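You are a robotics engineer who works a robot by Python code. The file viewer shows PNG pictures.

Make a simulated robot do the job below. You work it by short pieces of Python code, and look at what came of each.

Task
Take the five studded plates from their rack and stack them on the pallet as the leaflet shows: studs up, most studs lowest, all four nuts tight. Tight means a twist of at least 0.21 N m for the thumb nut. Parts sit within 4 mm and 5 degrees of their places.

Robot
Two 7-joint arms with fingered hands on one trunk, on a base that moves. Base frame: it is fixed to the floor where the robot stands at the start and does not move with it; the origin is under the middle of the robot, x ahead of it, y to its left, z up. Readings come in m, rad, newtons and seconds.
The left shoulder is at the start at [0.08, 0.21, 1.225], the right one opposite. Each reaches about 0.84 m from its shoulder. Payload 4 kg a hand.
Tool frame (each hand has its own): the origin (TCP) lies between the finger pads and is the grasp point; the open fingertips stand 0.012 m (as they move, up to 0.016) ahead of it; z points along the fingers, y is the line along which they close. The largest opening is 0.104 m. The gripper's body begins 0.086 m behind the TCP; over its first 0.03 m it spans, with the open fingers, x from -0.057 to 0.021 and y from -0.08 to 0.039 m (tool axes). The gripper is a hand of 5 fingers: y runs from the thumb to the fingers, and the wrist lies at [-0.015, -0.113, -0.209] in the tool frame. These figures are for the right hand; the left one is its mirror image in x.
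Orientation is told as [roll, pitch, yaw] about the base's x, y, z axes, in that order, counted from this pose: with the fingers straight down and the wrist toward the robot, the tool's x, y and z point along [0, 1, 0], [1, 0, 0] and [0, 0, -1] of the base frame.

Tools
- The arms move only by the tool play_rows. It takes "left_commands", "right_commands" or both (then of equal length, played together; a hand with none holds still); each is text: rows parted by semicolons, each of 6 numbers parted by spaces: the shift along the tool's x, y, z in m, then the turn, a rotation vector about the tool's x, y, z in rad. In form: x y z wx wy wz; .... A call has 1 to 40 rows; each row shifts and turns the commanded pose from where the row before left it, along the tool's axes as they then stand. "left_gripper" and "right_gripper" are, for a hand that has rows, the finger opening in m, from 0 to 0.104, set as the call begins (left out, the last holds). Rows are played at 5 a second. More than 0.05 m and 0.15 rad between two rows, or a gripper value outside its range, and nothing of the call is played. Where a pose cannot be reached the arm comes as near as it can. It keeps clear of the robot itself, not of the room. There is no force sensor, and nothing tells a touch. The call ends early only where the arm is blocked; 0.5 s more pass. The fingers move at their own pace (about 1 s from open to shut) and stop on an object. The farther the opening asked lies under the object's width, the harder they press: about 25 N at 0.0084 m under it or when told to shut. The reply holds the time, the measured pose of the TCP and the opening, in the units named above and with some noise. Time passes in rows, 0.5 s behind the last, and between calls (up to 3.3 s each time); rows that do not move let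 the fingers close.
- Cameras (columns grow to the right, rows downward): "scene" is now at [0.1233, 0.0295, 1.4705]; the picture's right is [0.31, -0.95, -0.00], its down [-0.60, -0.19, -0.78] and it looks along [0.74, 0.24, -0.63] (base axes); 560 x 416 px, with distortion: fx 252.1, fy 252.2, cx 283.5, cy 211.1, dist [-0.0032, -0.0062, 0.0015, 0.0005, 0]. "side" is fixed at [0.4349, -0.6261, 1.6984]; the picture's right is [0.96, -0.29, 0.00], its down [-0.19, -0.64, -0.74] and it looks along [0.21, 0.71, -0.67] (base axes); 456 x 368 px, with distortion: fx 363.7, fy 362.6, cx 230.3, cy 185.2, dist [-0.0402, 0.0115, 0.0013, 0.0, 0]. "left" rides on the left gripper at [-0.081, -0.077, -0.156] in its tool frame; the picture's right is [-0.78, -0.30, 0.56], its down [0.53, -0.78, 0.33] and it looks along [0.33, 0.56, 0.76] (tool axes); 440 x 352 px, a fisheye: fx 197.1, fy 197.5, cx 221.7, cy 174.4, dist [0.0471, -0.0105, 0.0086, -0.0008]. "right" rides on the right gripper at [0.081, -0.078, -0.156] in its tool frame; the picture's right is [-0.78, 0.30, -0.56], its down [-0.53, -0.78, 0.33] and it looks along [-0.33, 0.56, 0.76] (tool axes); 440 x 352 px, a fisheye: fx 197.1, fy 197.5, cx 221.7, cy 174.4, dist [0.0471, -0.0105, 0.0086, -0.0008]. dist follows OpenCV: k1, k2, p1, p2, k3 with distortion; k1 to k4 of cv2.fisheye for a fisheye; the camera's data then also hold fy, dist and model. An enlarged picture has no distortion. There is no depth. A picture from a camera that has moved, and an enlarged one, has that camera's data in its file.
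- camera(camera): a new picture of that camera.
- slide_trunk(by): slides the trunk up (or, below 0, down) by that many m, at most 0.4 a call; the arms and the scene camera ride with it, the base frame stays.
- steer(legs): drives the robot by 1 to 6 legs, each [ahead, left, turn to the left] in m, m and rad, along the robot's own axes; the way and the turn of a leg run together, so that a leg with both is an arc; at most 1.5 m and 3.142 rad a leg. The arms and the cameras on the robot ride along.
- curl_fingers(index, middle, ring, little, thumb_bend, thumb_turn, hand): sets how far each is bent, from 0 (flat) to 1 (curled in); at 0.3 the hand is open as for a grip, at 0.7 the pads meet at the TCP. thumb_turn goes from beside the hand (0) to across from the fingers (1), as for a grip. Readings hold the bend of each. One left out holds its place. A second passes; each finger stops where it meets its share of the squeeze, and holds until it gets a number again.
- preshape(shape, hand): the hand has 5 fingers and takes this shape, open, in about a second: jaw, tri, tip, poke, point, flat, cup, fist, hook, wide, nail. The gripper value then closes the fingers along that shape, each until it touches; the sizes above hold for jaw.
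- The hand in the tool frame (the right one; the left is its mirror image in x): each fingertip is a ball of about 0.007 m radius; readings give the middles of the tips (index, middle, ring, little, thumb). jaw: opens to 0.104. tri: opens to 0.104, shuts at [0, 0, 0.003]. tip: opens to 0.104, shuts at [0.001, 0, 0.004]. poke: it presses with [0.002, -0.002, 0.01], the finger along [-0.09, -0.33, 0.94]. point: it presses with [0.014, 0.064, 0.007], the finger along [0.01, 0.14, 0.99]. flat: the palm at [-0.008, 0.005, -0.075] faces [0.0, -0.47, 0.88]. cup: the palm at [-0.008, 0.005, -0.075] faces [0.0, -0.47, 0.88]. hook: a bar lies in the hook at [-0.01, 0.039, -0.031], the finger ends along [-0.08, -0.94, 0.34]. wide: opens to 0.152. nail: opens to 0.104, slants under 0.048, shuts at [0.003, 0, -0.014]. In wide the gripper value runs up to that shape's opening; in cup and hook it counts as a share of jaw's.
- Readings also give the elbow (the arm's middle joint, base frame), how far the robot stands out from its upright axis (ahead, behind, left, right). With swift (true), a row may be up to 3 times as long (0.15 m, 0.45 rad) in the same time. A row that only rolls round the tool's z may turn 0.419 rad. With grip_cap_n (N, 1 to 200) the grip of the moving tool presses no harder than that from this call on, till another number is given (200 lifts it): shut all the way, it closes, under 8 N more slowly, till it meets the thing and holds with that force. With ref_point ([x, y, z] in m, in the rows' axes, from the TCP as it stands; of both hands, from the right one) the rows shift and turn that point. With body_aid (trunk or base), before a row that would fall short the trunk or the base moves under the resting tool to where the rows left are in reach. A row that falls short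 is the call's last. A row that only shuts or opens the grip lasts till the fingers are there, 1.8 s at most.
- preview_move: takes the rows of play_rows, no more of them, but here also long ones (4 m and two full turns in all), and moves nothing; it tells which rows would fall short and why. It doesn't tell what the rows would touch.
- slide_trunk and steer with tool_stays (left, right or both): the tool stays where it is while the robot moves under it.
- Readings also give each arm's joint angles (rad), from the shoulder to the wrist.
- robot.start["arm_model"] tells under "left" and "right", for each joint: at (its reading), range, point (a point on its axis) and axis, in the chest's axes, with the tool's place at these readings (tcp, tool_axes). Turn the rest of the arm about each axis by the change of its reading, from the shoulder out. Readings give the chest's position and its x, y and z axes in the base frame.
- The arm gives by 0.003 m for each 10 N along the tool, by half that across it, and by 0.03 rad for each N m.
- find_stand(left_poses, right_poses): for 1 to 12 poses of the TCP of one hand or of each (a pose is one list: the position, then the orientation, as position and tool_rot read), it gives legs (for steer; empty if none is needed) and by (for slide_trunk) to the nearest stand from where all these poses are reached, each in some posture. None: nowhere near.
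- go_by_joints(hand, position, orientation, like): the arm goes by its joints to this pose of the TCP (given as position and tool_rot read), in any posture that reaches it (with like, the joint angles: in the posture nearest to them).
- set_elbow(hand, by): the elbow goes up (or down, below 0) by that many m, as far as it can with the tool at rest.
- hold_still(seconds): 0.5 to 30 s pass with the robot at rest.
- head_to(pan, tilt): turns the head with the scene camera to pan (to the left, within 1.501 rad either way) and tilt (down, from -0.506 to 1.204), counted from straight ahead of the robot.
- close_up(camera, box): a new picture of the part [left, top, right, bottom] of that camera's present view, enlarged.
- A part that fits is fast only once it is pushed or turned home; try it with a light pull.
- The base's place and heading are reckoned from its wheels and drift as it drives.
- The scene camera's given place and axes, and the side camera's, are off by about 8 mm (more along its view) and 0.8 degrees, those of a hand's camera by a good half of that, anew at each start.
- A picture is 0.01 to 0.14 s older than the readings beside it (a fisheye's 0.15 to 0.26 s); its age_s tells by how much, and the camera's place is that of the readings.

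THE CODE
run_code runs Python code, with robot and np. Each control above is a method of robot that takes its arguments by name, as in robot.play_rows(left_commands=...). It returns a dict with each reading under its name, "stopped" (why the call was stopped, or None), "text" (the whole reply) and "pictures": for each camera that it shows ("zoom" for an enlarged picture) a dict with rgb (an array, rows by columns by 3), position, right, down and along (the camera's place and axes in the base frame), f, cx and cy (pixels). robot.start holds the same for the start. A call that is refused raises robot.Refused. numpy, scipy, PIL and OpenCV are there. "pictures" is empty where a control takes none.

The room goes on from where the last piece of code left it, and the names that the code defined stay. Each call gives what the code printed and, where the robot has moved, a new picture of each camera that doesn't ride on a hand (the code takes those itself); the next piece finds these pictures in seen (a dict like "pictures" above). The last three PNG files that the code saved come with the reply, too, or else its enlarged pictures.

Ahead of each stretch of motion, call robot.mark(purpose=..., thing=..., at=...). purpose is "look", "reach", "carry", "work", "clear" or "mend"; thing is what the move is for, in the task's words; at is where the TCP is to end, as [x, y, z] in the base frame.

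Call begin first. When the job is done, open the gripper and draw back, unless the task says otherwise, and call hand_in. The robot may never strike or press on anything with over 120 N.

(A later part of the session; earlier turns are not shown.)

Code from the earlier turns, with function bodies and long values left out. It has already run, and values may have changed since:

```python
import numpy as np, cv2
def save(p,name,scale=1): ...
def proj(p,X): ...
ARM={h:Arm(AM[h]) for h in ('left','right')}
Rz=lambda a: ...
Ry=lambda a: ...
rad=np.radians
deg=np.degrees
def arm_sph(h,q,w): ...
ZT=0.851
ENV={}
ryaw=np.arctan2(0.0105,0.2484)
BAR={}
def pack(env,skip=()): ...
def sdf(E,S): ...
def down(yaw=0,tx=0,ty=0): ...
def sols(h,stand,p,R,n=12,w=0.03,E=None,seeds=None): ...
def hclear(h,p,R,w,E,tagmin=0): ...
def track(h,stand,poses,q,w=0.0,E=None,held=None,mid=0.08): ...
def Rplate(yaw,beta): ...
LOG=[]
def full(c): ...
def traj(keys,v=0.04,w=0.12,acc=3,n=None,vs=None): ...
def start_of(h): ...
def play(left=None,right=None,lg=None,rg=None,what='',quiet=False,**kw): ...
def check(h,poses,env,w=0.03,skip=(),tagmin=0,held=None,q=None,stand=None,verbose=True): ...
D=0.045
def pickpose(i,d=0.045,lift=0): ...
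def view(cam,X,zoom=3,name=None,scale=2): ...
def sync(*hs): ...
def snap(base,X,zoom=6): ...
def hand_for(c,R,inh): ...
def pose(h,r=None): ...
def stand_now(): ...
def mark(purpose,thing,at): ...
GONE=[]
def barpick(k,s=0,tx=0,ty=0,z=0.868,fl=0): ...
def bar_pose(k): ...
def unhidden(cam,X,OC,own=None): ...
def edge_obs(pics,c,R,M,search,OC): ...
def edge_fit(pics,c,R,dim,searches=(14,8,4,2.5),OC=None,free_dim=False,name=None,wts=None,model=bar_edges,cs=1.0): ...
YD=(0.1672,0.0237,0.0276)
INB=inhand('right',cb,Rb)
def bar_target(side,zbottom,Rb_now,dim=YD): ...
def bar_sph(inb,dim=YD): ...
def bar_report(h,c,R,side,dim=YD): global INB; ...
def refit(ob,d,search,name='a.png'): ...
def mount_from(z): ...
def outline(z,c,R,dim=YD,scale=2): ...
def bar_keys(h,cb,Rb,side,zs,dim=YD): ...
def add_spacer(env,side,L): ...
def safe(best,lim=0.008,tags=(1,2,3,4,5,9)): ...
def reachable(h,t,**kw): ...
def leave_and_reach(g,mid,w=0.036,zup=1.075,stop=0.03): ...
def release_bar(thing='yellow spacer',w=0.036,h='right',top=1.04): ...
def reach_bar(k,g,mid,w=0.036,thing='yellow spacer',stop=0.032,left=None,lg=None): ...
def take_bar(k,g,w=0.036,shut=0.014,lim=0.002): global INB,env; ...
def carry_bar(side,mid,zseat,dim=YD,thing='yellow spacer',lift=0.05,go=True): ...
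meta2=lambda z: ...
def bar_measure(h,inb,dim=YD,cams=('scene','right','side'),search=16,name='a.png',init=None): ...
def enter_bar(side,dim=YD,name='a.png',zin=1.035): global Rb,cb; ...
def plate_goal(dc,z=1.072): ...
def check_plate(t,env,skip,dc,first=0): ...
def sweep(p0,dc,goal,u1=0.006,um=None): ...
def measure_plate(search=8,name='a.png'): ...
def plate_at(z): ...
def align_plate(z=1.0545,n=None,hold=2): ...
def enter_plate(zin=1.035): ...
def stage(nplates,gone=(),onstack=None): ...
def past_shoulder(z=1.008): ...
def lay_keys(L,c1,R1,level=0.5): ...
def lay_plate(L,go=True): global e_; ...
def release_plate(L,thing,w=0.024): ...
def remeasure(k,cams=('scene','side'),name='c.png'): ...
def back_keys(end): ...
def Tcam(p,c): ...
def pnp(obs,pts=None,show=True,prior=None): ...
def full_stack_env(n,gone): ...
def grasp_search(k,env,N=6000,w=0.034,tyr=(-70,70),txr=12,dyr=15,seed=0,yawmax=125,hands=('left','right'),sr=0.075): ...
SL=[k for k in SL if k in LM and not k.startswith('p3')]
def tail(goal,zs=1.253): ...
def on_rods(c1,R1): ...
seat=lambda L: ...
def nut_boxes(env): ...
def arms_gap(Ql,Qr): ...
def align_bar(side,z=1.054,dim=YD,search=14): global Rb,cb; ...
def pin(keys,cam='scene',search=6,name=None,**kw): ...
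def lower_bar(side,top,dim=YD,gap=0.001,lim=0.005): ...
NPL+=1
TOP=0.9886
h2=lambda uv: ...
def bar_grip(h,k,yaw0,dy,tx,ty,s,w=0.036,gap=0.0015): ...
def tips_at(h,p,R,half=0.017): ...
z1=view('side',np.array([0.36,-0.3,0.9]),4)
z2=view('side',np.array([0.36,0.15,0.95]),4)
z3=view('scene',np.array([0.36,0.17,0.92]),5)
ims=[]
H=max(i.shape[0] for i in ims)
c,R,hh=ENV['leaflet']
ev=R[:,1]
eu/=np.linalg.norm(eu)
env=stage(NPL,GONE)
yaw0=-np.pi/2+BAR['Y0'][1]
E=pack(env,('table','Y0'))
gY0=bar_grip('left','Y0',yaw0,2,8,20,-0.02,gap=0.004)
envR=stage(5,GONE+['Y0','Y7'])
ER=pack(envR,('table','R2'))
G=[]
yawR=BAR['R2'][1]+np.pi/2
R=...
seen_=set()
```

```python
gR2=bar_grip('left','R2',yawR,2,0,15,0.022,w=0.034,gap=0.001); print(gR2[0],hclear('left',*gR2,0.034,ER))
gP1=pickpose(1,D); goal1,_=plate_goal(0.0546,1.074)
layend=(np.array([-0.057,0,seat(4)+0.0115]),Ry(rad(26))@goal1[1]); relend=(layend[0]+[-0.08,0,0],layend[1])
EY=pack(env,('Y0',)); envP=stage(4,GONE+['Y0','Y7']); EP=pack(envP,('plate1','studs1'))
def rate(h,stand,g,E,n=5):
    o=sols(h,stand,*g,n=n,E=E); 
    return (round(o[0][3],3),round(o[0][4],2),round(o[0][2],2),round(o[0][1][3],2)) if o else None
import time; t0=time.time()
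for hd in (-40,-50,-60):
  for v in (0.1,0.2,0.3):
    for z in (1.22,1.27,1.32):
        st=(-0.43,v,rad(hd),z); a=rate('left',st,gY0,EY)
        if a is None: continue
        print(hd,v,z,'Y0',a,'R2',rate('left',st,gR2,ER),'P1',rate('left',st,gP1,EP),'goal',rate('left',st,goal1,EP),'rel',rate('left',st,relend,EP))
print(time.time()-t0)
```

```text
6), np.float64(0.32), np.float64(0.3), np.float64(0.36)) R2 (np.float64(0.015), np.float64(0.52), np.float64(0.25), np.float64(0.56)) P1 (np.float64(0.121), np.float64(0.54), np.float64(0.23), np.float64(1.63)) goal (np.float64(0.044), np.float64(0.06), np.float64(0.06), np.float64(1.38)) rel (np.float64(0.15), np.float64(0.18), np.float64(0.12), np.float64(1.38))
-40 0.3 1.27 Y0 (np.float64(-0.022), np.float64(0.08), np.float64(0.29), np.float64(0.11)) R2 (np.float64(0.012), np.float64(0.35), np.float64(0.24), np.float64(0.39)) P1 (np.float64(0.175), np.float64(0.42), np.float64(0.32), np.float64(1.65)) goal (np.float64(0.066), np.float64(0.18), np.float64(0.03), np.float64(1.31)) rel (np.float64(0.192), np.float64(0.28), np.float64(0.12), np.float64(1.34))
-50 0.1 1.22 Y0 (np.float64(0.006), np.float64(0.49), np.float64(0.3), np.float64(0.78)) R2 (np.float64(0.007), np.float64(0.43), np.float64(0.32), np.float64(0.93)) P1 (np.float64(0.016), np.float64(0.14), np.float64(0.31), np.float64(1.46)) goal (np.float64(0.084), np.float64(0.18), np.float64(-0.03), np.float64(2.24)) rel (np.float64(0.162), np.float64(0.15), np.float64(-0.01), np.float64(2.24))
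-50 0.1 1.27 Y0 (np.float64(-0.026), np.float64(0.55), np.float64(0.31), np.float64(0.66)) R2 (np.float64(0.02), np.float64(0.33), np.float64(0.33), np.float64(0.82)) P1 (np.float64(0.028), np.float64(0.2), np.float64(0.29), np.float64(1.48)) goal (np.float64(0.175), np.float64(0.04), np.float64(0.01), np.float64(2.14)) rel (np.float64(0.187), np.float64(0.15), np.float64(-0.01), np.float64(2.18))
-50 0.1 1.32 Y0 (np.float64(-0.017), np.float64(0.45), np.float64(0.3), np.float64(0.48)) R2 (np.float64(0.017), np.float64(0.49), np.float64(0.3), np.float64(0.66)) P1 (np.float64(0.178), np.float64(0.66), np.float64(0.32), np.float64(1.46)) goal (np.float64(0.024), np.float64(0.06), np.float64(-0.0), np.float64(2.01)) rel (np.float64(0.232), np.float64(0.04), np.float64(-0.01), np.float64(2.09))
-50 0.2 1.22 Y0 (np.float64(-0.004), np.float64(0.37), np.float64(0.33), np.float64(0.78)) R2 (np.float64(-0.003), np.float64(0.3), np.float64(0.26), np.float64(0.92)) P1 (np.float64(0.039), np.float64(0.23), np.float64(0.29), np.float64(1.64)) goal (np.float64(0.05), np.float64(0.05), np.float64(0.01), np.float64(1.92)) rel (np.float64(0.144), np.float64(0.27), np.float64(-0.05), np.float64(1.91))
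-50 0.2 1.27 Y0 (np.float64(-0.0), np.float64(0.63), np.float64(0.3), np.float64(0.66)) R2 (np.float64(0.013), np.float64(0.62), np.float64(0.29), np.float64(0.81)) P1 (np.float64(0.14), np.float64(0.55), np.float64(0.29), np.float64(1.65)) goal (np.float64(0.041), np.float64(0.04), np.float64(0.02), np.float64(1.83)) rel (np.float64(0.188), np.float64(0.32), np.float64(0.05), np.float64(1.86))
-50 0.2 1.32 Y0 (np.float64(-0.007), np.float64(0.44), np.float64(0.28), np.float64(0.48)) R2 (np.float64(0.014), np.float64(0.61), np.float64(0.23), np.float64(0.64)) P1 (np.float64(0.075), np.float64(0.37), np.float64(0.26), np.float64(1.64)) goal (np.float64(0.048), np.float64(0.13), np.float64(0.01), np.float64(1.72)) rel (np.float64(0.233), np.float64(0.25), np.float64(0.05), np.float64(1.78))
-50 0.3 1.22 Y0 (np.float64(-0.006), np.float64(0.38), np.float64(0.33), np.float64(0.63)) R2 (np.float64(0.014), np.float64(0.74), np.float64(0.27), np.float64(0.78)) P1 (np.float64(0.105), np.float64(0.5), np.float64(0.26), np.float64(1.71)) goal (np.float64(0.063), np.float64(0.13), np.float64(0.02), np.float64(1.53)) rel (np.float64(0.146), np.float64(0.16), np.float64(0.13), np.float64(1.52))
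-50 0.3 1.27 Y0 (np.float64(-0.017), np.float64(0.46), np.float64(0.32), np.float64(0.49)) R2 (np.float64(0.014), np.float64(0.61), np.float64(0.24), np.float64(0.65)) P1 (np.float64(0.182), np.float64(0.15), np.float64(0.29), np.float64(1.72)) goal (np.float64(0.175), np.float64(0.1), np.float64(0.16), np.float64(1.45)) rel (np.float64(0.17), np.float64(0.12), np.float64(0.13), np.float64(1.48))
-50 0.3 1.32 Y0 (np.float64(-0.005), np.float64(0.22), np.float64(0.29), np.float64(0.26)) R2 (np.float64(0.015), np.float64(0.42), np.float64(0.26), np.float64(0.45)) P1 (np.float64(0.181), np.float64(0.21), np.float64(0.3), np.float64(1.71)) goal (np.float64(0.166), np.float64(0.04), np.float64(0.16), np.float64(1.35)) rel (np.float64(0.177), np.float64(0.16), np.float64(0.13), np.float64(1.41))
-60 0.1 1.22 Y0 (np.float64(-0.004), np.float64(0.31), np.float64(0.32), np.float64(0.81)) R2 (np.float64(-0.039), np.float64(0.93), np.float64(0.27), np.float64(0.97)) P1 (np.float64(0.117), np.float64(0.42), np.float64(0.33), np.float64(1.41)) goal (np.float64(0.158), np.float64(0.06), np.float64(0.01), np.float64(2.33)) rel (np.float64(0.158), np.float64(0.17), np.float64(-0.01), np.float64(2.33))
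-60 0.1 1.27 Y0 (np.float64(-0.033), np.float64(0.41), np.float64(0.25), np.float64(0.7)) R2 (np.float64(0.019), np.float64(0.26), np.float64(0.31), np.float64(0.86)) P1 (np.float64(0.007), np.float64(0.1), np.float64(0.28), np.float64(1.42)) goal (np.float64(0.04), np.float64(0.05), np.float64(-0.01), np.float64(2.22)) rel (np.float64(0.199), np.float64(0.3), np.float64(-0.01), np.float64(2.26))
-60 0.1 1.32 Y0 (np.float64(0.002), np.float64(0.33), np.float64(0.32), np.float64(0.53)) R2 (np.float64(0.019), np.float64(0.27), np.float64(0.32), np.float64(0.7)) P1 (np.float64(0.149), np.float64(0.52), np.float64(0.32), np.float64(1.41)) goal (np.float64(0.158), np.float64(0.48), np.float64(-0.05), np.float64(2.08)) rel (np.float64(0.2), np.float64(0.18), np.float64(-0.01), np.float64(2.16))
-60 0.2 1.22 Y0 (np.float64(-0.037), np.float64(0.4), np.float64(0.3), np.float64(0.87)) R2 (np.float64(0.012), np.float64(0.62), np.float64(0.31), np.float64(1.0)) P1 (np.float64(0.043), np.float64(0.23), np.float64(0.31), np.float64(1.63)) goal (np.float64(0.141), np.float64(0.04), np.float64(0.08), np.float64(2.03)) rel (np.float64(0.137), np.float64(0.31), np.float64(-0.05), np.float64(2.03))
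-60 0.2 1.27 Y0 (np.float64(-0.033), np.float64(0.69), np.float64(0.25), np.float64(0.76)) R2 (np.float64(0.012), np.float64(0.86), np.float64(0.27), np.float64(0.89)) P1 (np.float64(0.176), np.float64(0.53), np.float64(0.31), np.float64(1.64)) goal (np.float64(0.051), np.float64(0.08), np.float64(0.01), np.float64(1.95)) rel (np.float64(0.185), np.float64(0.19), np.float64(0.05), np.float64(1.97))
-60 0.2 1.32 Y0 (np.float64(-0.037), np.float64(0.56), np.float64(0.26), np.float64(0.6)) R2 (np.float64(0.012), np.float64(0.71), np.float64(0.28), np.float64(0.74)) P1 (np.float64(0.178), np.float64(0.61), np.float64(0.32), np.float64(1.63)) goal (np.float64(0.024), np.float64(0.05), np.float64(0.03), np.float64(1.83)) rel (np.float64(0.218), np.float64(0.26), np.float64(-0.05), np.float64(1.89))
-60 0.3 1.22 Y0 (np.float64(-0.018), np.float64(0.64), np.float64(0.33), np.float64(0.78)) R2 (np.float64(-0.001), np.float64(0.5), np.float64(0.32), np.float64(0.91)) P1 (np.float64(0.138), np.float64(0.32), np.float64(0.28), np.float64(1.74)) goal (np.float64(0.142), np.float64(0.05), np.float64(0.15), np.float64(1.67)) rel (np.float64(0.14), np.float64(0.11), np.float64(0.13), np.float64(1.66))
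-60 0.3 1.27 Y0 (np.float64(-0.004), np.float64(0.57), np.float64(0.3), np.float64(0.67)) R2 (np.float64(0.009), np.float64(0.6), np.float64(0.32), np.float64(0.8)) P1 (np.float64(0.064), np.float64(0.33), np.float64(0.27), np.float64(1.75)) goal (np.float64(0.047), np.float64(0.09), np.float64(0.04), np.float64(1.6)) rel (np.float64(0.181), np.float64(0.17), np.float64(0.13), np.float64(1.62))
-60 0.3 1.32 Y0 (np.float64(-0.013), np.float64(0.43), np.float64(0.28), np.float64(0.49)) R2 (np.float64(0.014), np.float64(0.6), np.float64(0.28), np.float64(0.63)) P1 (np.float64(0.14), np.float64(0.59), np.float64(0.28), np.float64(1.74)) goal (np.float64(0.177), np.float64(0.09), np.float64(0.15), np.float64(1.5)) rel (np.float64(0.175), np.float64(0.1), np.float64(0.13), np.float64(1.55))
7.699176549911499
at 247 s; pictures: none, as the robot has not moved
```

```python
def swivel_family(h,stand,p,R,q,step=0.12,n=30):
    """solutions along the arm's self-motion, from q in both directions"""
    u,v,hd,z=stand; Rc=Rz(hd); c=np.array([u,v,z]); A=ARM[h]; pc,Rr=Rc.T@(p-c),Rc.T@R
    q,e=A.ik(pc,Rr,q,40,mid=0,margin=0.02)
    if e>1e-3: return []
    out=[q]
    for sg in (1,-1):
        qq=q.copy(); last=None
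        for _ in range(n):
            t,Rt,P,Ax=A.fk(qq); J=np.vstack([np.cross(Ax,t-P).T,np.array(Ax).T]); nv=np.linalg.svd(J)[2][-1]
            if last is None: nv*=sg*np.sign(nv[2] or 1)
            elif nv@last<0: nv=-nv
            last=nv; q2,e=A.ik(pc,Rr,qq+step*nv,14,mid=0,margin=0.02)
            if e>1e-3 or np.linalg.norm(q2-qq)<step*0.3: break
            qq=q2; out=out+[qq] if sg>0 else [qq]+out
    return out
def swivel_of(h,q):
    t,R,P,A=ARM[h].fk(q); a=P[5]-P[1]; a/=np.linalg.norm(a); e=P[3]-P[1]; up=np.array([0,0,1.])-a*a[2]; up/=np.linalg.norm(up)
    return deg(np.arctan2(e@np.cross(up,a),e@up))   # 0: elbow up, >0: elbow to the left
def arm_clear(h,stand,q,E,w=0.036,tagmin=4):
    S,tag=arm_sph(h,q,w); S[:,:3]=S[:,:3]@Rz(stand[2]).T+[stand[0],stand[1],stand[3]]; d=sdf(E,S[tag>=tagmin]).min(0); return float(d.min()),E[0][d.argmin()]
print('swivels so far',[(w_,round(swivel_of('left',np.array(r_['left_joint angles']))),round(swivel_of('right',np.array(r_['right_joint angles'])))) for w_,r_ in LOG[-40:] if 'left_joint angles' in r_])
for (ty,dy,tx,s) in ((20,0,12,-0.02),(20,-2,16,-0.02),(12,0,16,-0.025),(15,0,20,-0.02)):
    g_=bar_grip('left','Y0',yaw0,dy,tx,ty,s,gap=0.004); d,n,tg,wr=hclear('left',*g_,0.036,E); print('grip',ty,dy,tx,s,round(d,3),n,tg,wr.round(3),((tips_at('left',*g_)[:,2]-ZT)*1000).round(0))
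    for st in ((-0.43,0.28,rad(-55),1.27),(-0.43,0.28,rad(-62),1.28),(-0.43,0.1,rad(-50),1.27)):
        o=sols('left',st,*g_,n=6,E=EY)
        if not o: print('  ',st,'none'); continue
        fam=swivel_family('left',st,*g_,o[0][1]); r_=[(round(swivel_of('left',q)),round(arm_clear('left',st,q,EY)[0]*1000)) for q in fam[::3]]
        print('  ',np.round(st,2),r_)
```

```text
swivels so far [('grip', 95, -135), ('carry', 95, -122), ('enter', 95, -122), ('lower', 95, -124), ('release', 95, -122), ('reach p3', 98, -134), ('grip', 98, -134), ('sweep p3', 53, -134), ('still', 53, -134), ('align', 53, -134), ('enter', 53, -134), ('lower', 53, -134), ('lay', 68, -134), ('release', 75, -134), ('to Y2', 98, -119), ('trunk', 98, -118), ('down Y2', 98, -118), ('grip', 98, -118), ('carry', 98, -130), ('align', 98, -132), ('enter', 98, -133), ('lower', 98, -133), ('release', 98, -132), ('to Y1', 98, -122), ('down Y1', 98, -120), ('grip', 98, -120), ('carry', 98, -128), ('enter', 98, -129), ('lower', 98, -128), ('seat', 98, -129), ('release', 98, -128), ('to plate 2', 98, -144), ('grip', 98, -144), ('trunk', 98, -144), ('sweep', 53, -144), ('align', 55, -144), ('enter', 54, -144), ('lower', 54, -144), ('lay', 65, -144), ('release', 71, -144)]
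grip 20 0 12 -0.02 0.019 plate1 3 [0.302 0.213 1.092] [12. 18. 28. 44. 22.]
   [-0.43  0.28 -0.96  1.27] [(37, 13), (49, 9), (61, 4), (74, -2), (88, -10), (102, -18), (117, -25), (132, -32), (146, -38), (160, -43), (173, -45), (-174, -44)]
   [-0.43  0.28 -1.08  1.28] [(38, 15), (49, 12), (61, 7), (73, 0), (87, -8), (101, -16), (116, -25), (130, -32), (145, -39), (158, -43), (172, -45), (-175, -42)]
   [-0.43  0.1  -0.87  1.27] [(36, 13), (46, 9), (58, 4), (71, -3), (84, -11), (98, -19), (112, -27), (127, -35), (141, -40), (154, -37), (168, -30), (-179, -22), (-168, -16)]
grip 20 -2 16 -0.02 0.021 R2 0 [0.302 0.199 1.097] [13. 19. 28. 44. 25.]
   [-0.43  0.28 -0.96  1.27] [(147, -34), (160, -38), (174, -37), (-172, -31), (-158, -24), (-144, -16), (-130, -9), (-115, -2), (-100, 5), (-85, 11), (-69, 16), (-54, 20), (-40, 21)]
   [-0.43  0.28 -1.08  1.28] [(-136, -6), (-123, 0), (-108, 8), (-92, 14), (-77, 20), (-62, 22), (-47, 23)]
   [-0.43  0.1  -0.87  1.27] [(-132, 7), (-121, 20), (-106, 24), (-91, 26), (-76, 28), (-61, 30), (-46, 30)]
grip 12 0 16 -0.025 0.023 R2 0 [0.327 0.196 1.104] [13. 17. 24. 38. 24.]
   [-0.43  0.28 -0.96  1.27] [(-140, -5), (-127, 1), (-113, 6), (-98, 11), (-83, 16), (-68, 20), (-53, 23), (-39, 25)]
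   [-0.43  0.28 -1.08  1.28] [(36, 28), (49, 24), (63, 20), (76, 15), (91, 8), (105, -1), (120, -10), (134, -16), (148, -21), (162, -22), (176, -21)]
   [-0.43  0.1  -0.87  1.27] [(-136, 18), (-122, 25), (-107, 31), (-93, 35), (-78, 39), (-63, 42), (-48, 43), (-36, 43)]
grip 15 0 20 -0.02 0.023 R2 0 [0.319 0.18  1.106] [14. 18. 26. 41. 27.]
   [-0.43  0.28 -0.96  1.27] [(-145, 3), (-132, 8), (-117, 14), (-102, 19), (-87, 24), (-73, 28), (-58, 31), (-43, 33)]
   [-0.43  0.28 -1.08  1.28] [(-144, 7), (-133, 13), (-118, 19), (-103, 25), (-88, 31), (-73, 35), (-58, 38), (-44, 40)]
   [-0.43  0.1  -0.87  1.27] [(80, 12), (94, 5), (108, -1), (123, -6), (137, -8), (151, -4), (165, 2), (178, 8), (-168, 2), (-154, 1), (-140, 11), (-126, 29), (-112, 42), (-97, 47), (-82, 47), (-67, 47), (-52, 47), (-38, 47)]
at 247 s; pictures: none, as the robot has not moved
```

```python
env=stage(NPL,GONE); nut_boxes(env)
g=barpick('Y7',-0.008,0,0,0.869); print(g[0])
waitL=(np.array([0.0,0.44,1.18]),down(rad(-43),0,rad(5)))
sync()
tl=traj([start_of('left'),(np.array([-0.125,0.015,1.085]),Rplate(rad(-162),rad(72))),(np.array([-0.07,0.14,1.16]),Rplate(rad(-105),rad(32))),(np.array([-0.03,0.31,1.18]),Rplate(rad(-62),rad(8))),waitL],v=0.045,w=0.14)
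Ql,bl=check('left',tl,env,0.03); reachable('left',tl)
tr_=traj([start_of('right'),(g[0]+[0.006,-0.03,0.066],down(rad(7))),(g[0]+[0,0,0.034],g[1])],v=0.025,w=0.1)
tr_=[start_of('right')]*(len(tl)-len(tr_))+tr_
Qr,br=check('right',tr_,env,0.036); reachable('right',tr_); print(arms_gap(Ql,Qr).min())
```

```text
[-0.09641611 -0.26003239  0.869     ]
left 24 rows; ik err 0.0000 at 23; joint margin 0.21 at 4; self 0.044; {0: (0.028, 'stack', 0), 1: (0.066, 'stack', 1), 2: (0.149, 'stack', 0), 3: (0.211, 'stack', 0), 4: (0.182, 'rodNL', 0), 5: (0.189, 'rodNL', 0)}
right 24 rows; ik err 0.0000 at 22; joint margin 0.55 at 22; self 0.123; {0: (0.017, 'Y7', 23), 1: (0.054, 'Y7', 23), 2: (0.121, 'stack', 23), 3: (0.111, 'stack', 23), 4: (0.163, 'rodNR', 23), 5: (0.302, 'table', 23)}
0.07
at 247 s; pictures: scene, side
```

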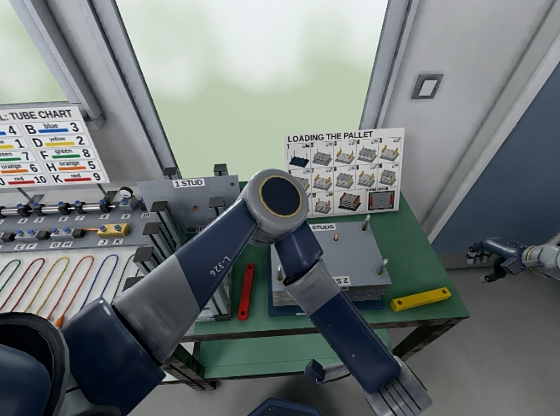

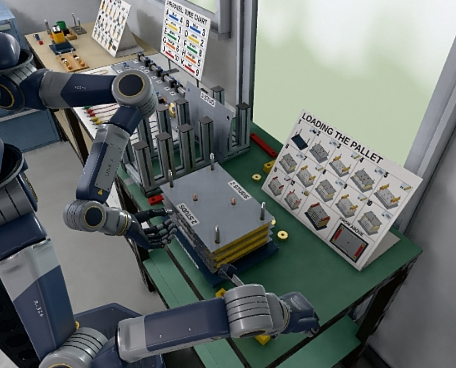

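```python
mark('reach','yellow spacer',g[0])
play(left=tl,right=tr_+[tr_[-1]],lg=0.036,rg=0.036,what='to Y7')
old=BAR['Y7']; remeasure('Y7'); print(old,BAR['Y7'])
```

```text
to Y7 left t 252.9 at [0.0014 0.4394 1.1786] off mm [ 1.4 -0.6 -1.4] deg [0.07 0.09 0.01] grip 0.0365
to Y7 right t 252.9 at [-0.0999 -0.2585  0.9025] off mm [-3.4  1.5 -0.5] deg [ 0.06  0.01 -0.16] grip 0.0346
scene pinned by 5 of 5; shift mm [-0.1  0.1  0. ] deg [-0.01  0.    0.01] []
edges [('scene', 126), ('scene', 1), ('side', 123)] median px 0.24 sd mm [0.09 0.12 0.21] deg [0.28 0.21 0.11] 
Y7 moved mm [-0.1 -0.2  0.4] deg 0.02
(array([-0.09516843, -0.26793449,  0.86487231]), np.float64(-1.4141966957712933)) (array([-0.09527721, -0.26814871,  0.86487231]), np.float64(-1.4139133481725377))
at 253 s; pictures: scene, side, c.png
```

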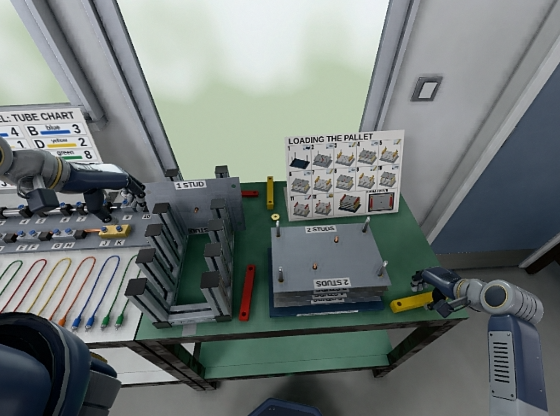

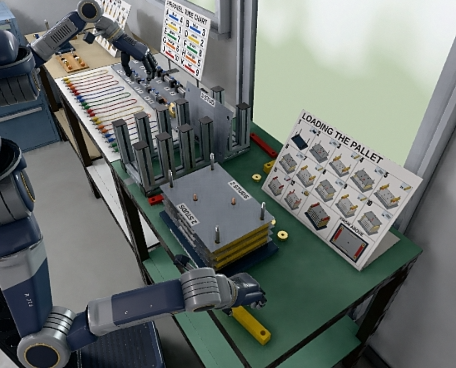

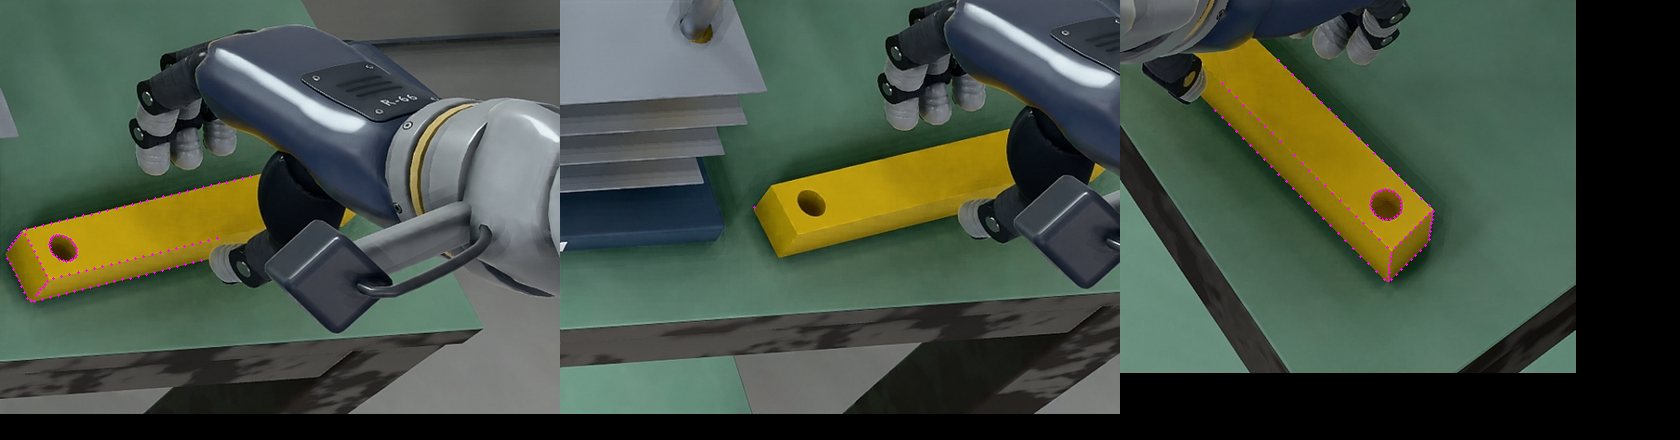

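```python
g=barpick('Y7',-0.008,0,0,0.869)
take_bar('Y7',g,0.036)
mid=[(np.array((-0.085,-0.265,1.03)),down(rad(22))),(np.array((-0.045,-0.19,1.098)),down(rad(66)))]
carry_bar(-1,mid,TOP)
cb,Rb=bar_measure('right',INB,YD,search=18); bar_report('right',cb,Rb,-1)
```

```text
right 4 rows; ik err 0.0000 at 0; joint margin 0.46 at 0; self 0.113; {0: (0.005, 'Y7', 1), 1: (0.024, 'Y7', 3), 2: (0.095, 'Y7', 3), 3: (0.093, 'stack', 3), 4: (0.148, 'stack', 3), 5: (0.308, 'table', 3)}
down Y7 right t 254.1 at [-0.0942 -0.2593  0.8681] off mm [ 2.3  1.  -0.9] deg [0.15 0.14 0.39] grip 0.0346
grip right t 255.4 at [-0.0944 -0.2591  0.8681] off mm [ 2.1  1.1 -0.9] deg [0.26 0.16 0.39] grip 0.0177
[0.62, 0.63, 0.64, 0.67, 0.63, 1.0] [[0.0055, 0.0171, 0.0043], [-0.011, 0.0181, 0.0029], [-0.028, 0.0162, -0.001], [-0.0418, 0.0148, -0.0125], [0.0004, -0.0167, 0.0031]]
right 16 rows; ik err 0.0000 at 15; joint margin 0.32 at 14; self 0.129; {0: (0.033, 'table', 0), 1: (0.069, 'table', 0), 2: (0.119, 'stack', 0), 3: (0.107, 'stack', 0), 4: (0.161, 'rodNR', 0), 5: (0.247, 'rodNR', 15), 9: (0.011, 'rodNR', 15)}
carry right t 259.3 at [-0.0059 -0.1235  1.0756] off mm [ 3.4 -0.8 -0.4] deg [-0.08 -0.01  0.44] grip 0.0188
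scene pinned by 5 of 5; shift mm [-0.1  0.1 -0. ] deg [0.   0.01 0.01] []
right pinned by 1 of 1; shift mm [ 0.3 -0.3 -0.4] deg [-0.21  0.04 -0.24] []
   fit rejected
edges [('scene', 111), ('right', 25), ('right', 50)] median px 0.35 sd mm [0.11 0.09 0.17] deg [0.26 0.18 0.1 ] 
in hand [-0.0106  0.0031 -0.0099] off deg [-1.12 -0.15  2.61] hole mouths - tips mm [[5.1, 1.8, 11.1], [4.9, 8.1, 11.3]]
at 259 s; pictures: scene, side, a.png
```

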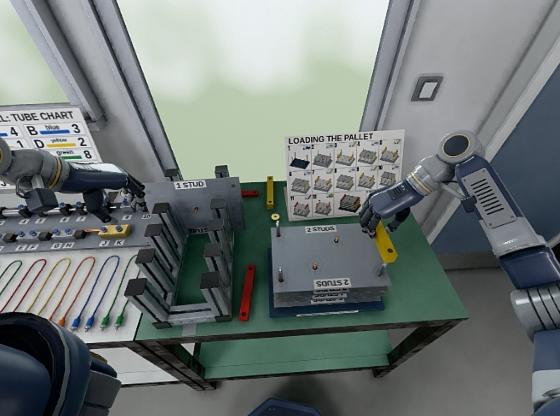

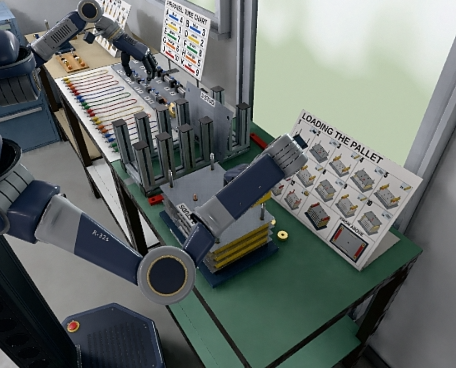

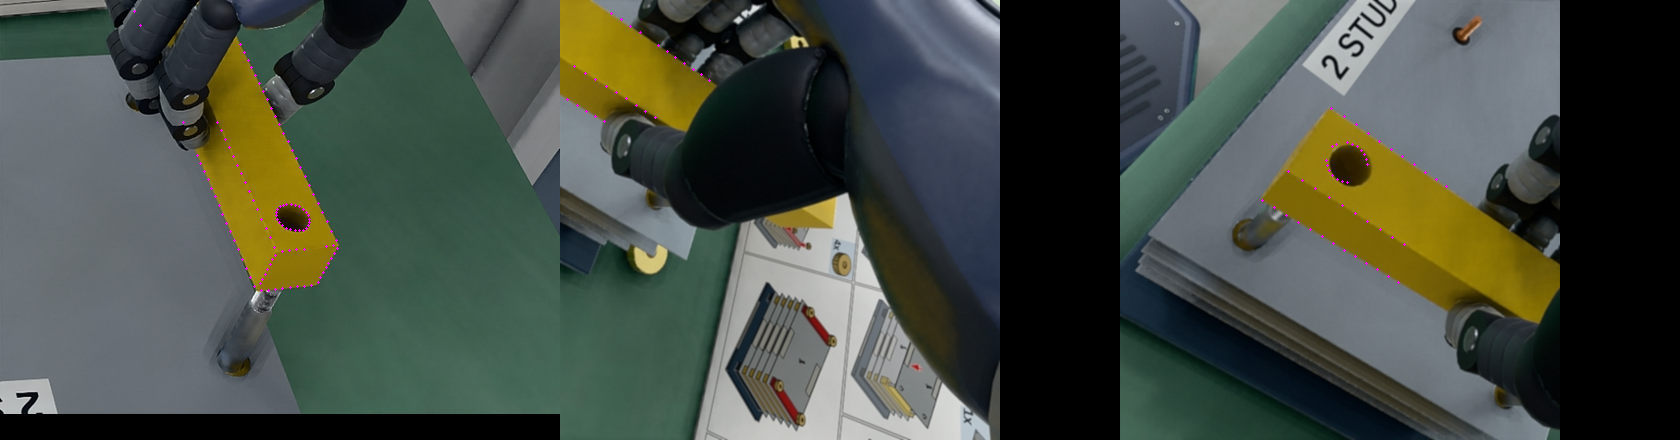

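```python
align_bar(-1)
```

```text
align right t 260.3 at [-0.0092 -0.1275  1.0715] off mm [ 5.2 -0.2 -0.6] deg [0.05 0.08 0.18] grip 0.0188
scene pinned by 5 of 5; shift mm [-0.1  0.   0. ] deg [0.   0.01 0.  ] []
right pinned by 1 of 1; shift mm [-0.6  0.3 -0.3] deg [-0.08  0.18  0.38] []
   fit rejected
edges [('scene', 46), ('scene', 68), ('right', 34), ('right', 49)] median px 0.27 sd mm [0.12 0.07 0.13] deg [0.25 0.14 0.07] 
in hand [-0.009   0.0015 -0.0097] off deg [ 0.01  0.22 -0.11] hole mouths - tips mm [[0.2, -0.7, 7.2], [0.2, -1.0, 6.6]]
at 260 s; pictures: scene, side, a.png
```

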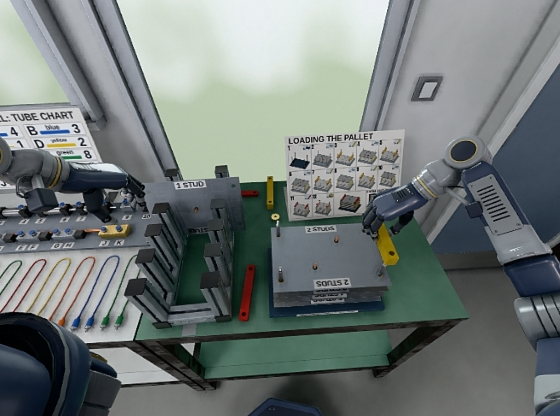

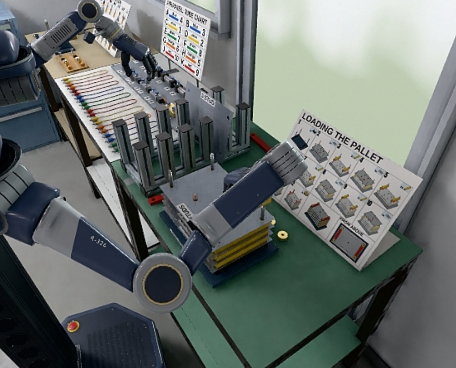

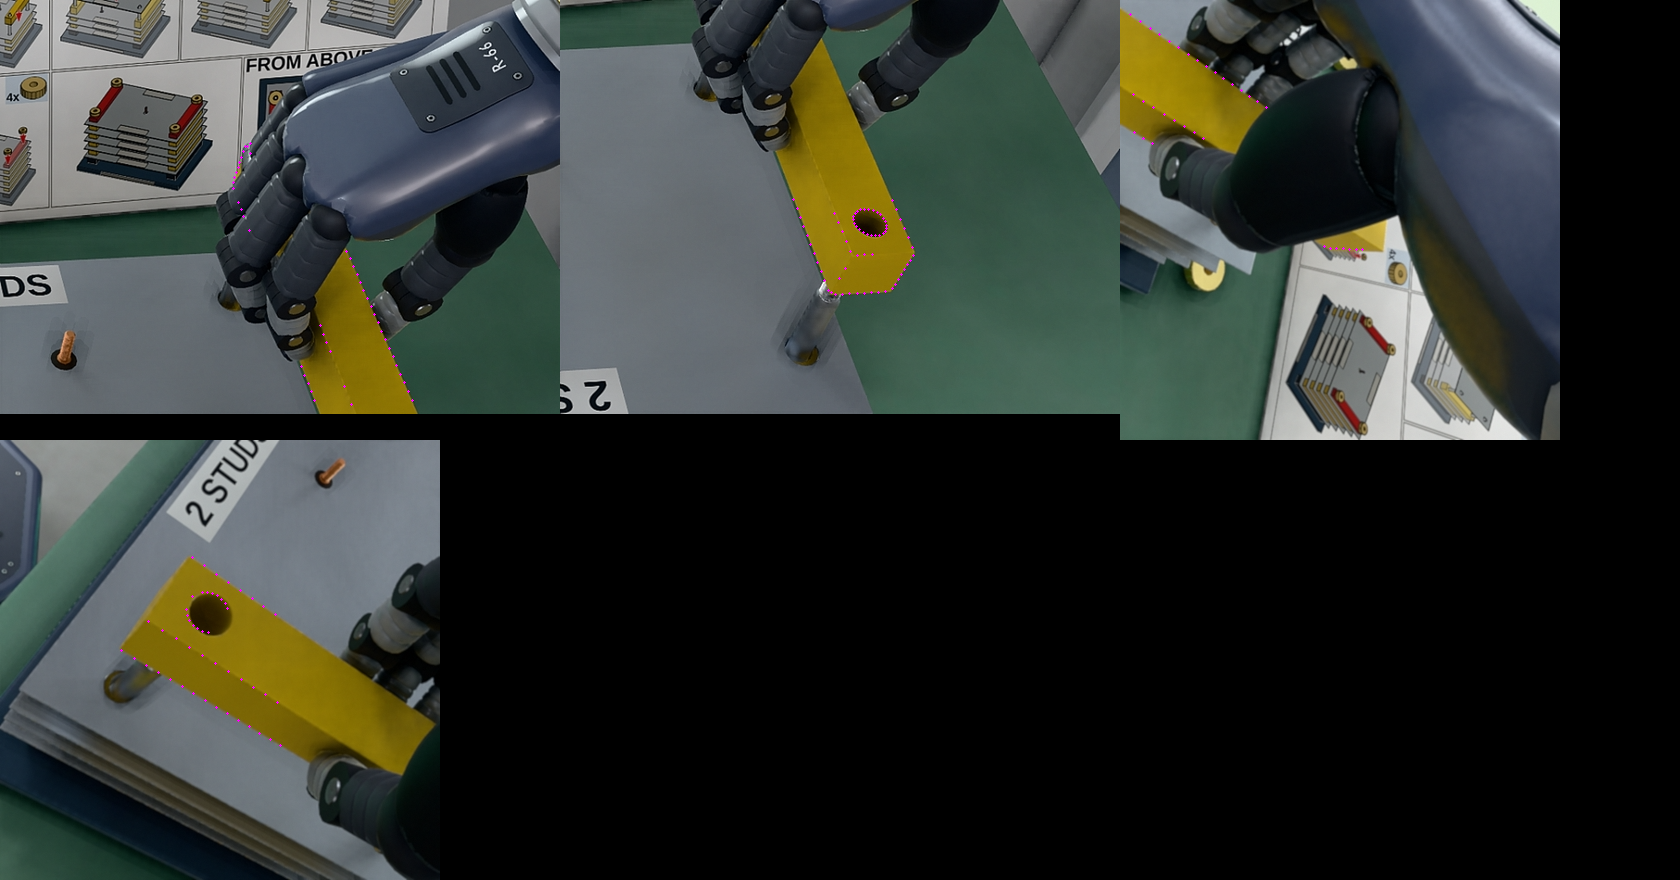

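```python
enter_bar(-1)
lower_bar(-1,TOP,gap=0.0008,lim=0.004)
cb,Rb=bar_measure('right',INB,YD,search=12); bar_report('right',cb,Rb,-1); print(cb, cb[2]-YD[2]-TOP)
```

```text
enter right t 261.8 at [-0.0113 -0.1262  1.0528] off mm [ 3.4  0.3 -0.6] deg [0.06 0.3  0.07] grip 0.0188
scene pinned by 5 of 5; shift mm [ 0.1  0.  -0.1] deg [-0.    0.01  0.02] []
right pinned by 1 of 1; shift mm [-0.  0.  0.] deg [ 0.02 -0.01  0.02] []
   fit rejected
edges [('scene', 48), ('scene', 68), ('right', 33), ('right', 55)] median px 0.32 sd mm [0.09 0.07 0.15] deg [0.27 0.17 0.06] 
in hand [-0.0107  0.0016 -0.0104] off deg [-0.1   0.28 -0.09] hole mouths - tips mm [[-0.1, 0.7, -10.7], [-0.2, 0.5, -11.5]]
right 7 rows; ik err 0.0000 at 0; joint margin 0.28 at 0; self 0.287; {0: (0.007, 'stack', 6), 1: (0.031, 'rodFR', 6), 2: (0.087, 'rodFR', 6), 3: (0.135, 'rodNR', 6), 4: (0.153, 'rodNR', 6), 5: (0.222, 'rodNR', 0)}
lower right t 263.5 at [-0.0104 -0.1265  1.007 ] off mm [ 4.2  0.6 -0.2] deg [ 0.03  0.19 -0.08] grip 0.0188
scene pinned by 5 of 5; shift mm [-0.1  0.1  0. ] deg [-0.01  0.01  0.01] []
right pinned by 1 of 1; shift mm [-0.2  0.2  0.3] deg [ 0.13 -0.05  0.14] []
   fit rejected
edges [('scene', 45), ('scene', 66), ('right', 38), ('right', 41)] median px 0.35 sd mm [0.14 0.08 0.15] deg [0.26 0.17 0.07] 
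in hand [-0.0106  0.0012 -0.0087] off deg [-0.31 -0.37 -0.01] hole mouths - tips mm [[0.9, -0.3, -59.0], [0.8, -0.4, -58.2]]
[ 1.34143121e-04 -1.25144656e-01  1.01567644e+00] -0.0005235603466802186
at 264 s; pictures: scene, side, a.png
```

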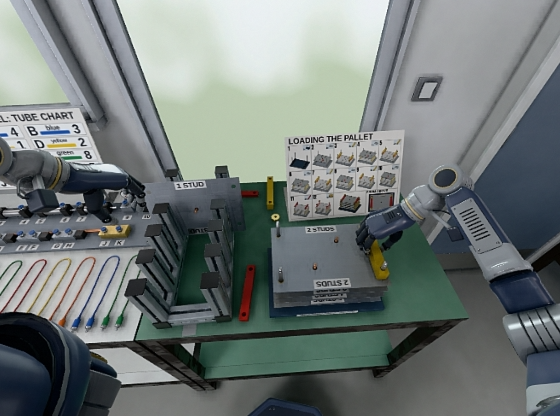

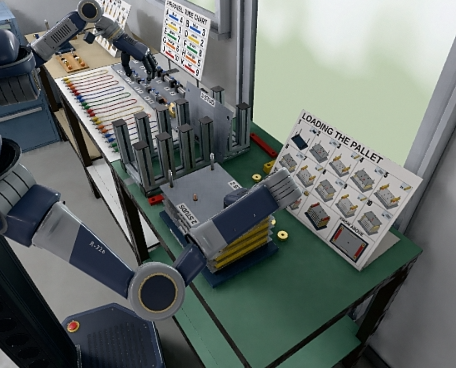

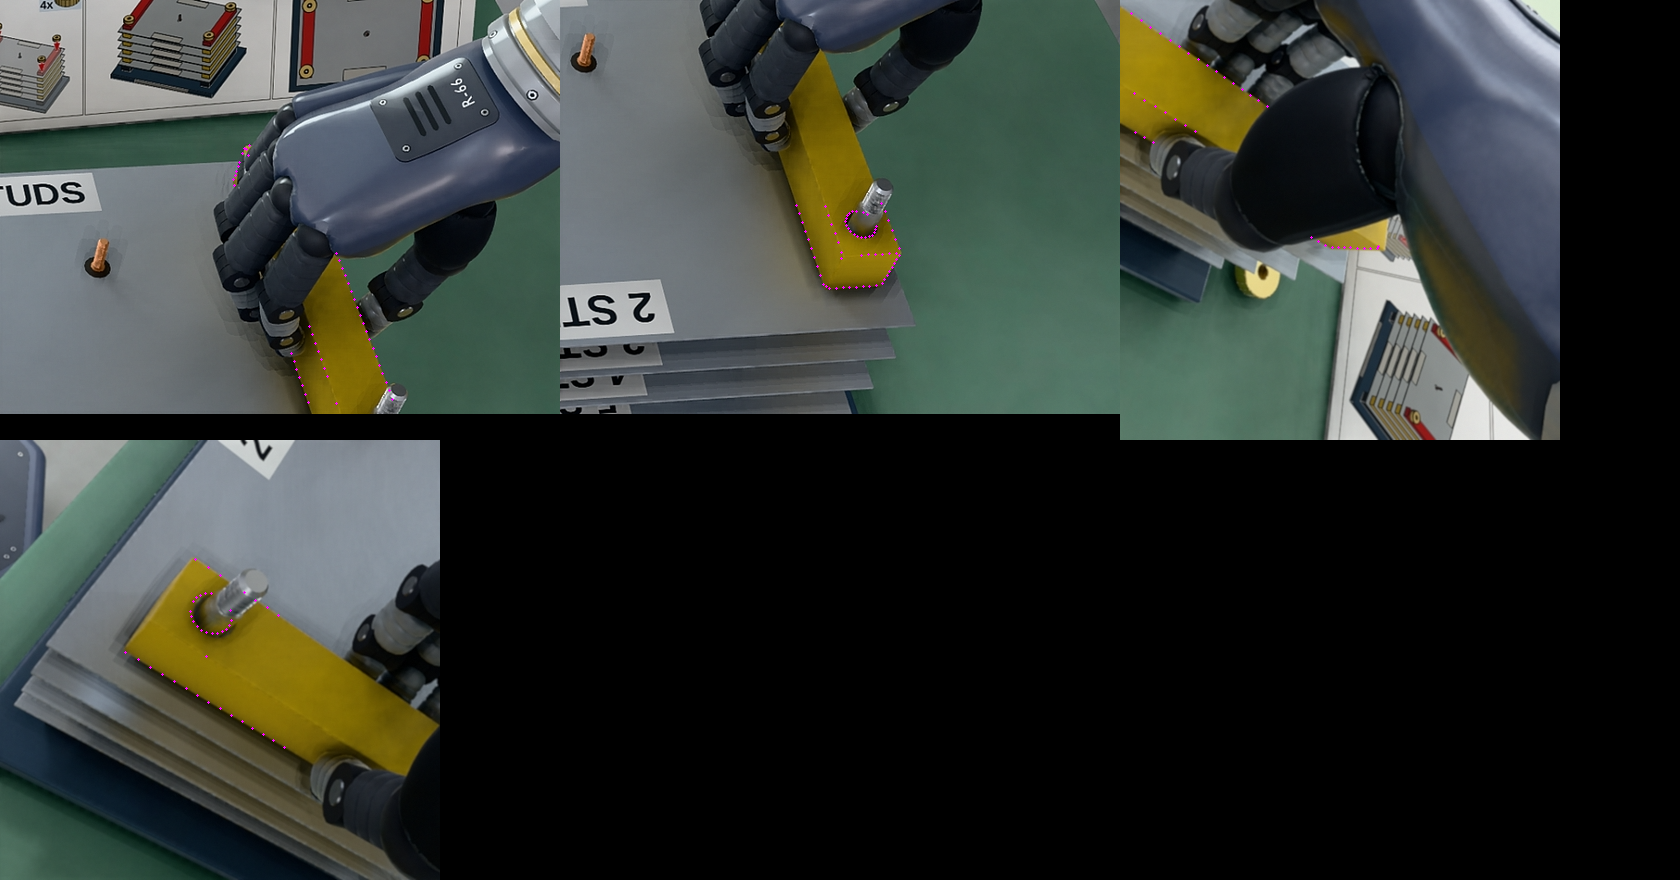

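```python
gY0=bar_grip('left','Y0',yaw0,-1,15,17,-0.022,gap=0.002); print(gY0[0],hclear('left',*gY0,0.036,pack(env,('table','Y0'))),((tips_at('left',*gY0)[:,2]-ZT)*1000).round(0))
def inb_of(k,g): c,R=bar_pose(k); return g[1].T@(c-g[0]),g[1].T@R
iY=inb_of('Y0',gY0); plY=hand_for(*bar_target(1,1.06,bar_pose('Y0')[1]),iY)
envY=stage(NPL,GONE); nut_boxes(envY); add_spacer(envY,-1,3)
def sweep1(p0,goal):
    zs=1.25
    return [(np.array([p0[0]+0.002,p0[1],zs-0.04]),Rplate(ryaw,rad(8))),(np.array([p0[0]-0.01,p0[1]-0.05,zs]),Rplate(rad(-3),rad(8))),(np.array([0.11,0.17,zs]),Rplate(rad(-40),rad(14)))]+tail(goal)
def sim(st,verbose=False):
    o=sols('left',st,*gY0,n=8,E=pack(envY,('Y0',)))
    o=[x for x in o if x[1][4]>0 or True]
    if not o: return None
    # the posture family the left arm has now (J5>0, J6<0)
    q=ARM['left'].ik(Rz(-st[2])@(gY0[0]-[st[0],st[1],st[3]]),Rz(-st[2])@gY0[1],np.array([0.3,1.8,-1.2,0.7,1.2,-1.5,0.3]),60,mid=0.05,margin=0.03)[0]
    out={}
    def run(name,keys,q):
        t=traj(keys,v=0.045,w=0.14); Q,inf=track('left',st,t,q); out[name]=(round(float(inf[:,0].max()),3),round(float(inf[:,1].min()),2),round(float(inf[:,2].min()),2)); return Q[-1]
    up=(gY0[0]+[-0.02,0,0.2],gY0[1]); low=(plY[0]-[0,0,0.07],plY[1])
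    q=run('Y0',[gY0,up,plY,low],q)
    hov=pickpose(1,D,0.08)
    q=run('toP',[low,(plY[0]+[0,0,0.03],plY[1]),(np.array([0.12,0.27,1.15]),down(rad(-45),rad(10))),hov,gP1],q)
    q=run('sweep',[gP1]+sweep1(gP1[0],goal1),q)
    q=run('lay',[goal1,(goal1[0]-[0,0,0.03],goal1[1]),layend,relend],q)
    return out
for hd in (-42,-48,-55):
    for v in (0.2,0.25,0.3):
        for z in (1.25,1.31):
            print(hd,v,z,sim((-0.43,v,rad(hd),z)))
```

```text
[0.36215495 0.14378509 0.87151711] (np.float64(0.020059549809632985), 'R2', np.int64(0), array([0.31126321, 0.20150945, 1.09705242])) [11. 16. 24. 40. 22.]
-42 0.2 1.25 {'Y0': (0.0, 0.23, 0.13), 'toP': (0.0, 0.14, 0.13), 'sweep': (0.0, 0.02, 0.08), 'lay': (0.0, 0.04, 0.05)}
-42 0.2 1.31 {'Y0': (0.0, 0.22, 0.13), 'toP': (0.0, 0.13, 0.13), 'sweep': (0.0, 0.06, 0.08), 'lay': (0.0, 0.07, 0.05)}
-42 0.25 1.25 {'Y0': (0.0, 0.33, 0.15), 'toP': (0.0, 0.24, 0.15), 'sweep': (0.0, 0.02, 0.12), 'lay': (0.0, 0.05, 0.09)}
-42 0.25 1.31 None
-42 0.3 1.25 None
-42 0.3 1.31 None
-48 0.2 1.25 {'Y0': (0.0, 0.16, 0.13), 'toP': (0.0, 0.02, 0.13), 'sweep': (0.0, 0.02, 0.09), 'lay': (0.0, 0.04, 0.05)}
-48 0.2 1.31 {'Y0': (0.0, 0.16, 0.13), 'toP': (0.0, 0.03, 0.13), 'sweep': (0.0, 0.04, 0.09), 'lay': (0.0, 0.07, 0.05)}
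-48 0.25 1.25 {'Y0': (0.0, 0.28, 0.14), 'toP': (0.0, 0.08, 0.14), 'sweep': (0.0, 0.02, 0.12), 'lay': (0.0, 0.04, 0.09)}
-48 0.25 1.31 {'Y0': (0.0, 0.28, 0.14), 'toP': (0.0, 0.06, 0.14), 'sweep': (0.0, 0.04, 0.12), 'lay': (0.0, 0.07, 0.09)}
-48 0.3 1.25 {'Y0': (0.0, 0.34, 0.17), 'toP': (0.0, 0.19, 0.17), 'sweep': (0.0, 0.02, 0.16), 'lay': (0.0, 0.05, 0.13)}
-48 0.3 1.31 None
-55 0.2 1.25 {'Y0': (0.0, 0.09, 0.12), 'toP': (0.0, 0.02, 0.12), 'sweep': (0.0, 0.02, 0.08), 'lay': (0.0, 0.04, 0.05)}
-55 0.2 1.31 {'Y0': (0.0, 0.06, 0.12), 'toP': (0.0, 0.02, 0.12), 'sweep': (0.0, 0.02, 0.08), 'lay': (0.0, 0.06, 0.05)}
-55 0.25 1.25 {'Y0': (0.0, 0.19, 0.14), 'toP': (0.0, 0.02, 0.14), 'sweep': (0.0, 0.02, 0.12), 'lay': (0.0, 0.04, 0.09)}
-55 0.25 1.31 {'Y0': (0.0, 0.19, 0.14), 'toP': (0.0, 0.02, 0.14), 'sweep': (0.0, 0.03, 0.12), 'lay': (0.0, 0.06, 0.09)}
-55 0.3 1.25 {'Y0': (0.0, 0.32, 0.16), 'toP': (0.0, 0.02, 0.16), 'sweep': (0.0, 0.02, 0.15), 'lay': (0.0, 0.04, 0.13)}
-55 0.3 1.31 {'Y0': (0.0, 0.3, 0.16), 'toP': (0.0, 0.02, 0.16), 'sweep': (0.0, 0.03, 0.15), 'lay': (0.0, 0.07, 0.13)}
at 264 s; pictures: none, as the robot has not moved
```

```python
p,R=start_of('right'); add_spacer(env,-1,3)
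REST=(np.array([-0.19,-0.31,1.13]),down(rad(20)))
mark('clear','yellow spacer',REST[0])
t=[(p,R)]*2+traj([(p,R),(p+[0,0,0.05],R),(p+[-0.012,-0.03,0.09],Rz(rad(-8))@R),(np.array([-0.10,-0.25,1.125]),down(rad(45))),REST],v=0.042,w=0.135,acc=2.5)
e=pose('right')[0]-p
Q,best=check('right',[(a+e,b) for a,b in t],env,0.036); safe(best,0.01); reachable('right',t)
play(right=t+[t[-1]],rg=0.036,what='release')

def gray(p): return cv2.cvtColor(p['rgb'],cv2.COLOR_RGB2GRAY).astype(np.float32)
def patch(p,X,e1,e2,half,res=0.0003):
    n=int(round(half/res)); a=np.arange(-n,n+1)*res; G=X+a[None,:,None]*e1+a[:,None,None]*e2
    uv=proj(p,G.reshape(-1,3)).reshape(2*n+1,2*n+1,2).astype(np.float32)
    return cv2.remap(gray(p),uv[...,0],uv[...,1],cv2.INTER_CUBIC,borderMode=cv2.BORDER_REPLICATE)
def match(ref,p,X,e1,e2,search,res=0.0003):
    half=(ref.shape[0]-1)/2*res; big=patch(p,X,e1,e2,half+search,res)
    S=cv2.matchTemplate(cv2.GaussianBlur(big,(0,0),1.5),cv2.GaussianBlur(ref,(0,0),1.5),cv2.TM_CCOEFF_NORMED); j,i=np.unravel_index(S.argmax(),S.shape); n=(S.shape[0]-1)/2
    sub=lambda a,b,c:0.5*(a-c)/(a-2*b+c)
    di=sub(*S[j,i-1:i+2]) if 0<i<S.shape[1]-1 else 0; dj=sub(*S[j-1:j+2,i]) if 0<j<S.shape[0]-1 else 0
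    return proj(p,X+(i+di-n)*res*e1+(j+dj-n)*res*e2),float(S.max())
bs=pin(SL+['N2','rNL','rFL','rNR','rFR'],name='a.png'); bd=full('side')
save(snap(bs,np.array([0.3,-0.12,0.98]),3.2),'b.png',2)
```

```text
right 16 rows; ik err 0.0000 at 15; joint margin 0.25 at 15; self 0.279; {0: (0.003, 'sp-13', 0), 1: (0.022, 'sp-13', 0), 2: (0.087, 'rodFR', 0), 3: (0.135, 'rodNR', 0), 4: (0.148, 'rodNR', 0), 5: (0.218, 'rodNR', 0)}
release right t 268.1 at [-0.1863 -0.3095  1.1315] off mm [3.7 0.5 1.5] deg [ 0.13 -0.01  0.38] grip 0.0349
scene pinned by 10 of 10; shift mm [-0.1  0.1 -0.1] deg [-0.01  0.    0.01] []
at 268 s; pictures: scene, side, a.png, b.png
```

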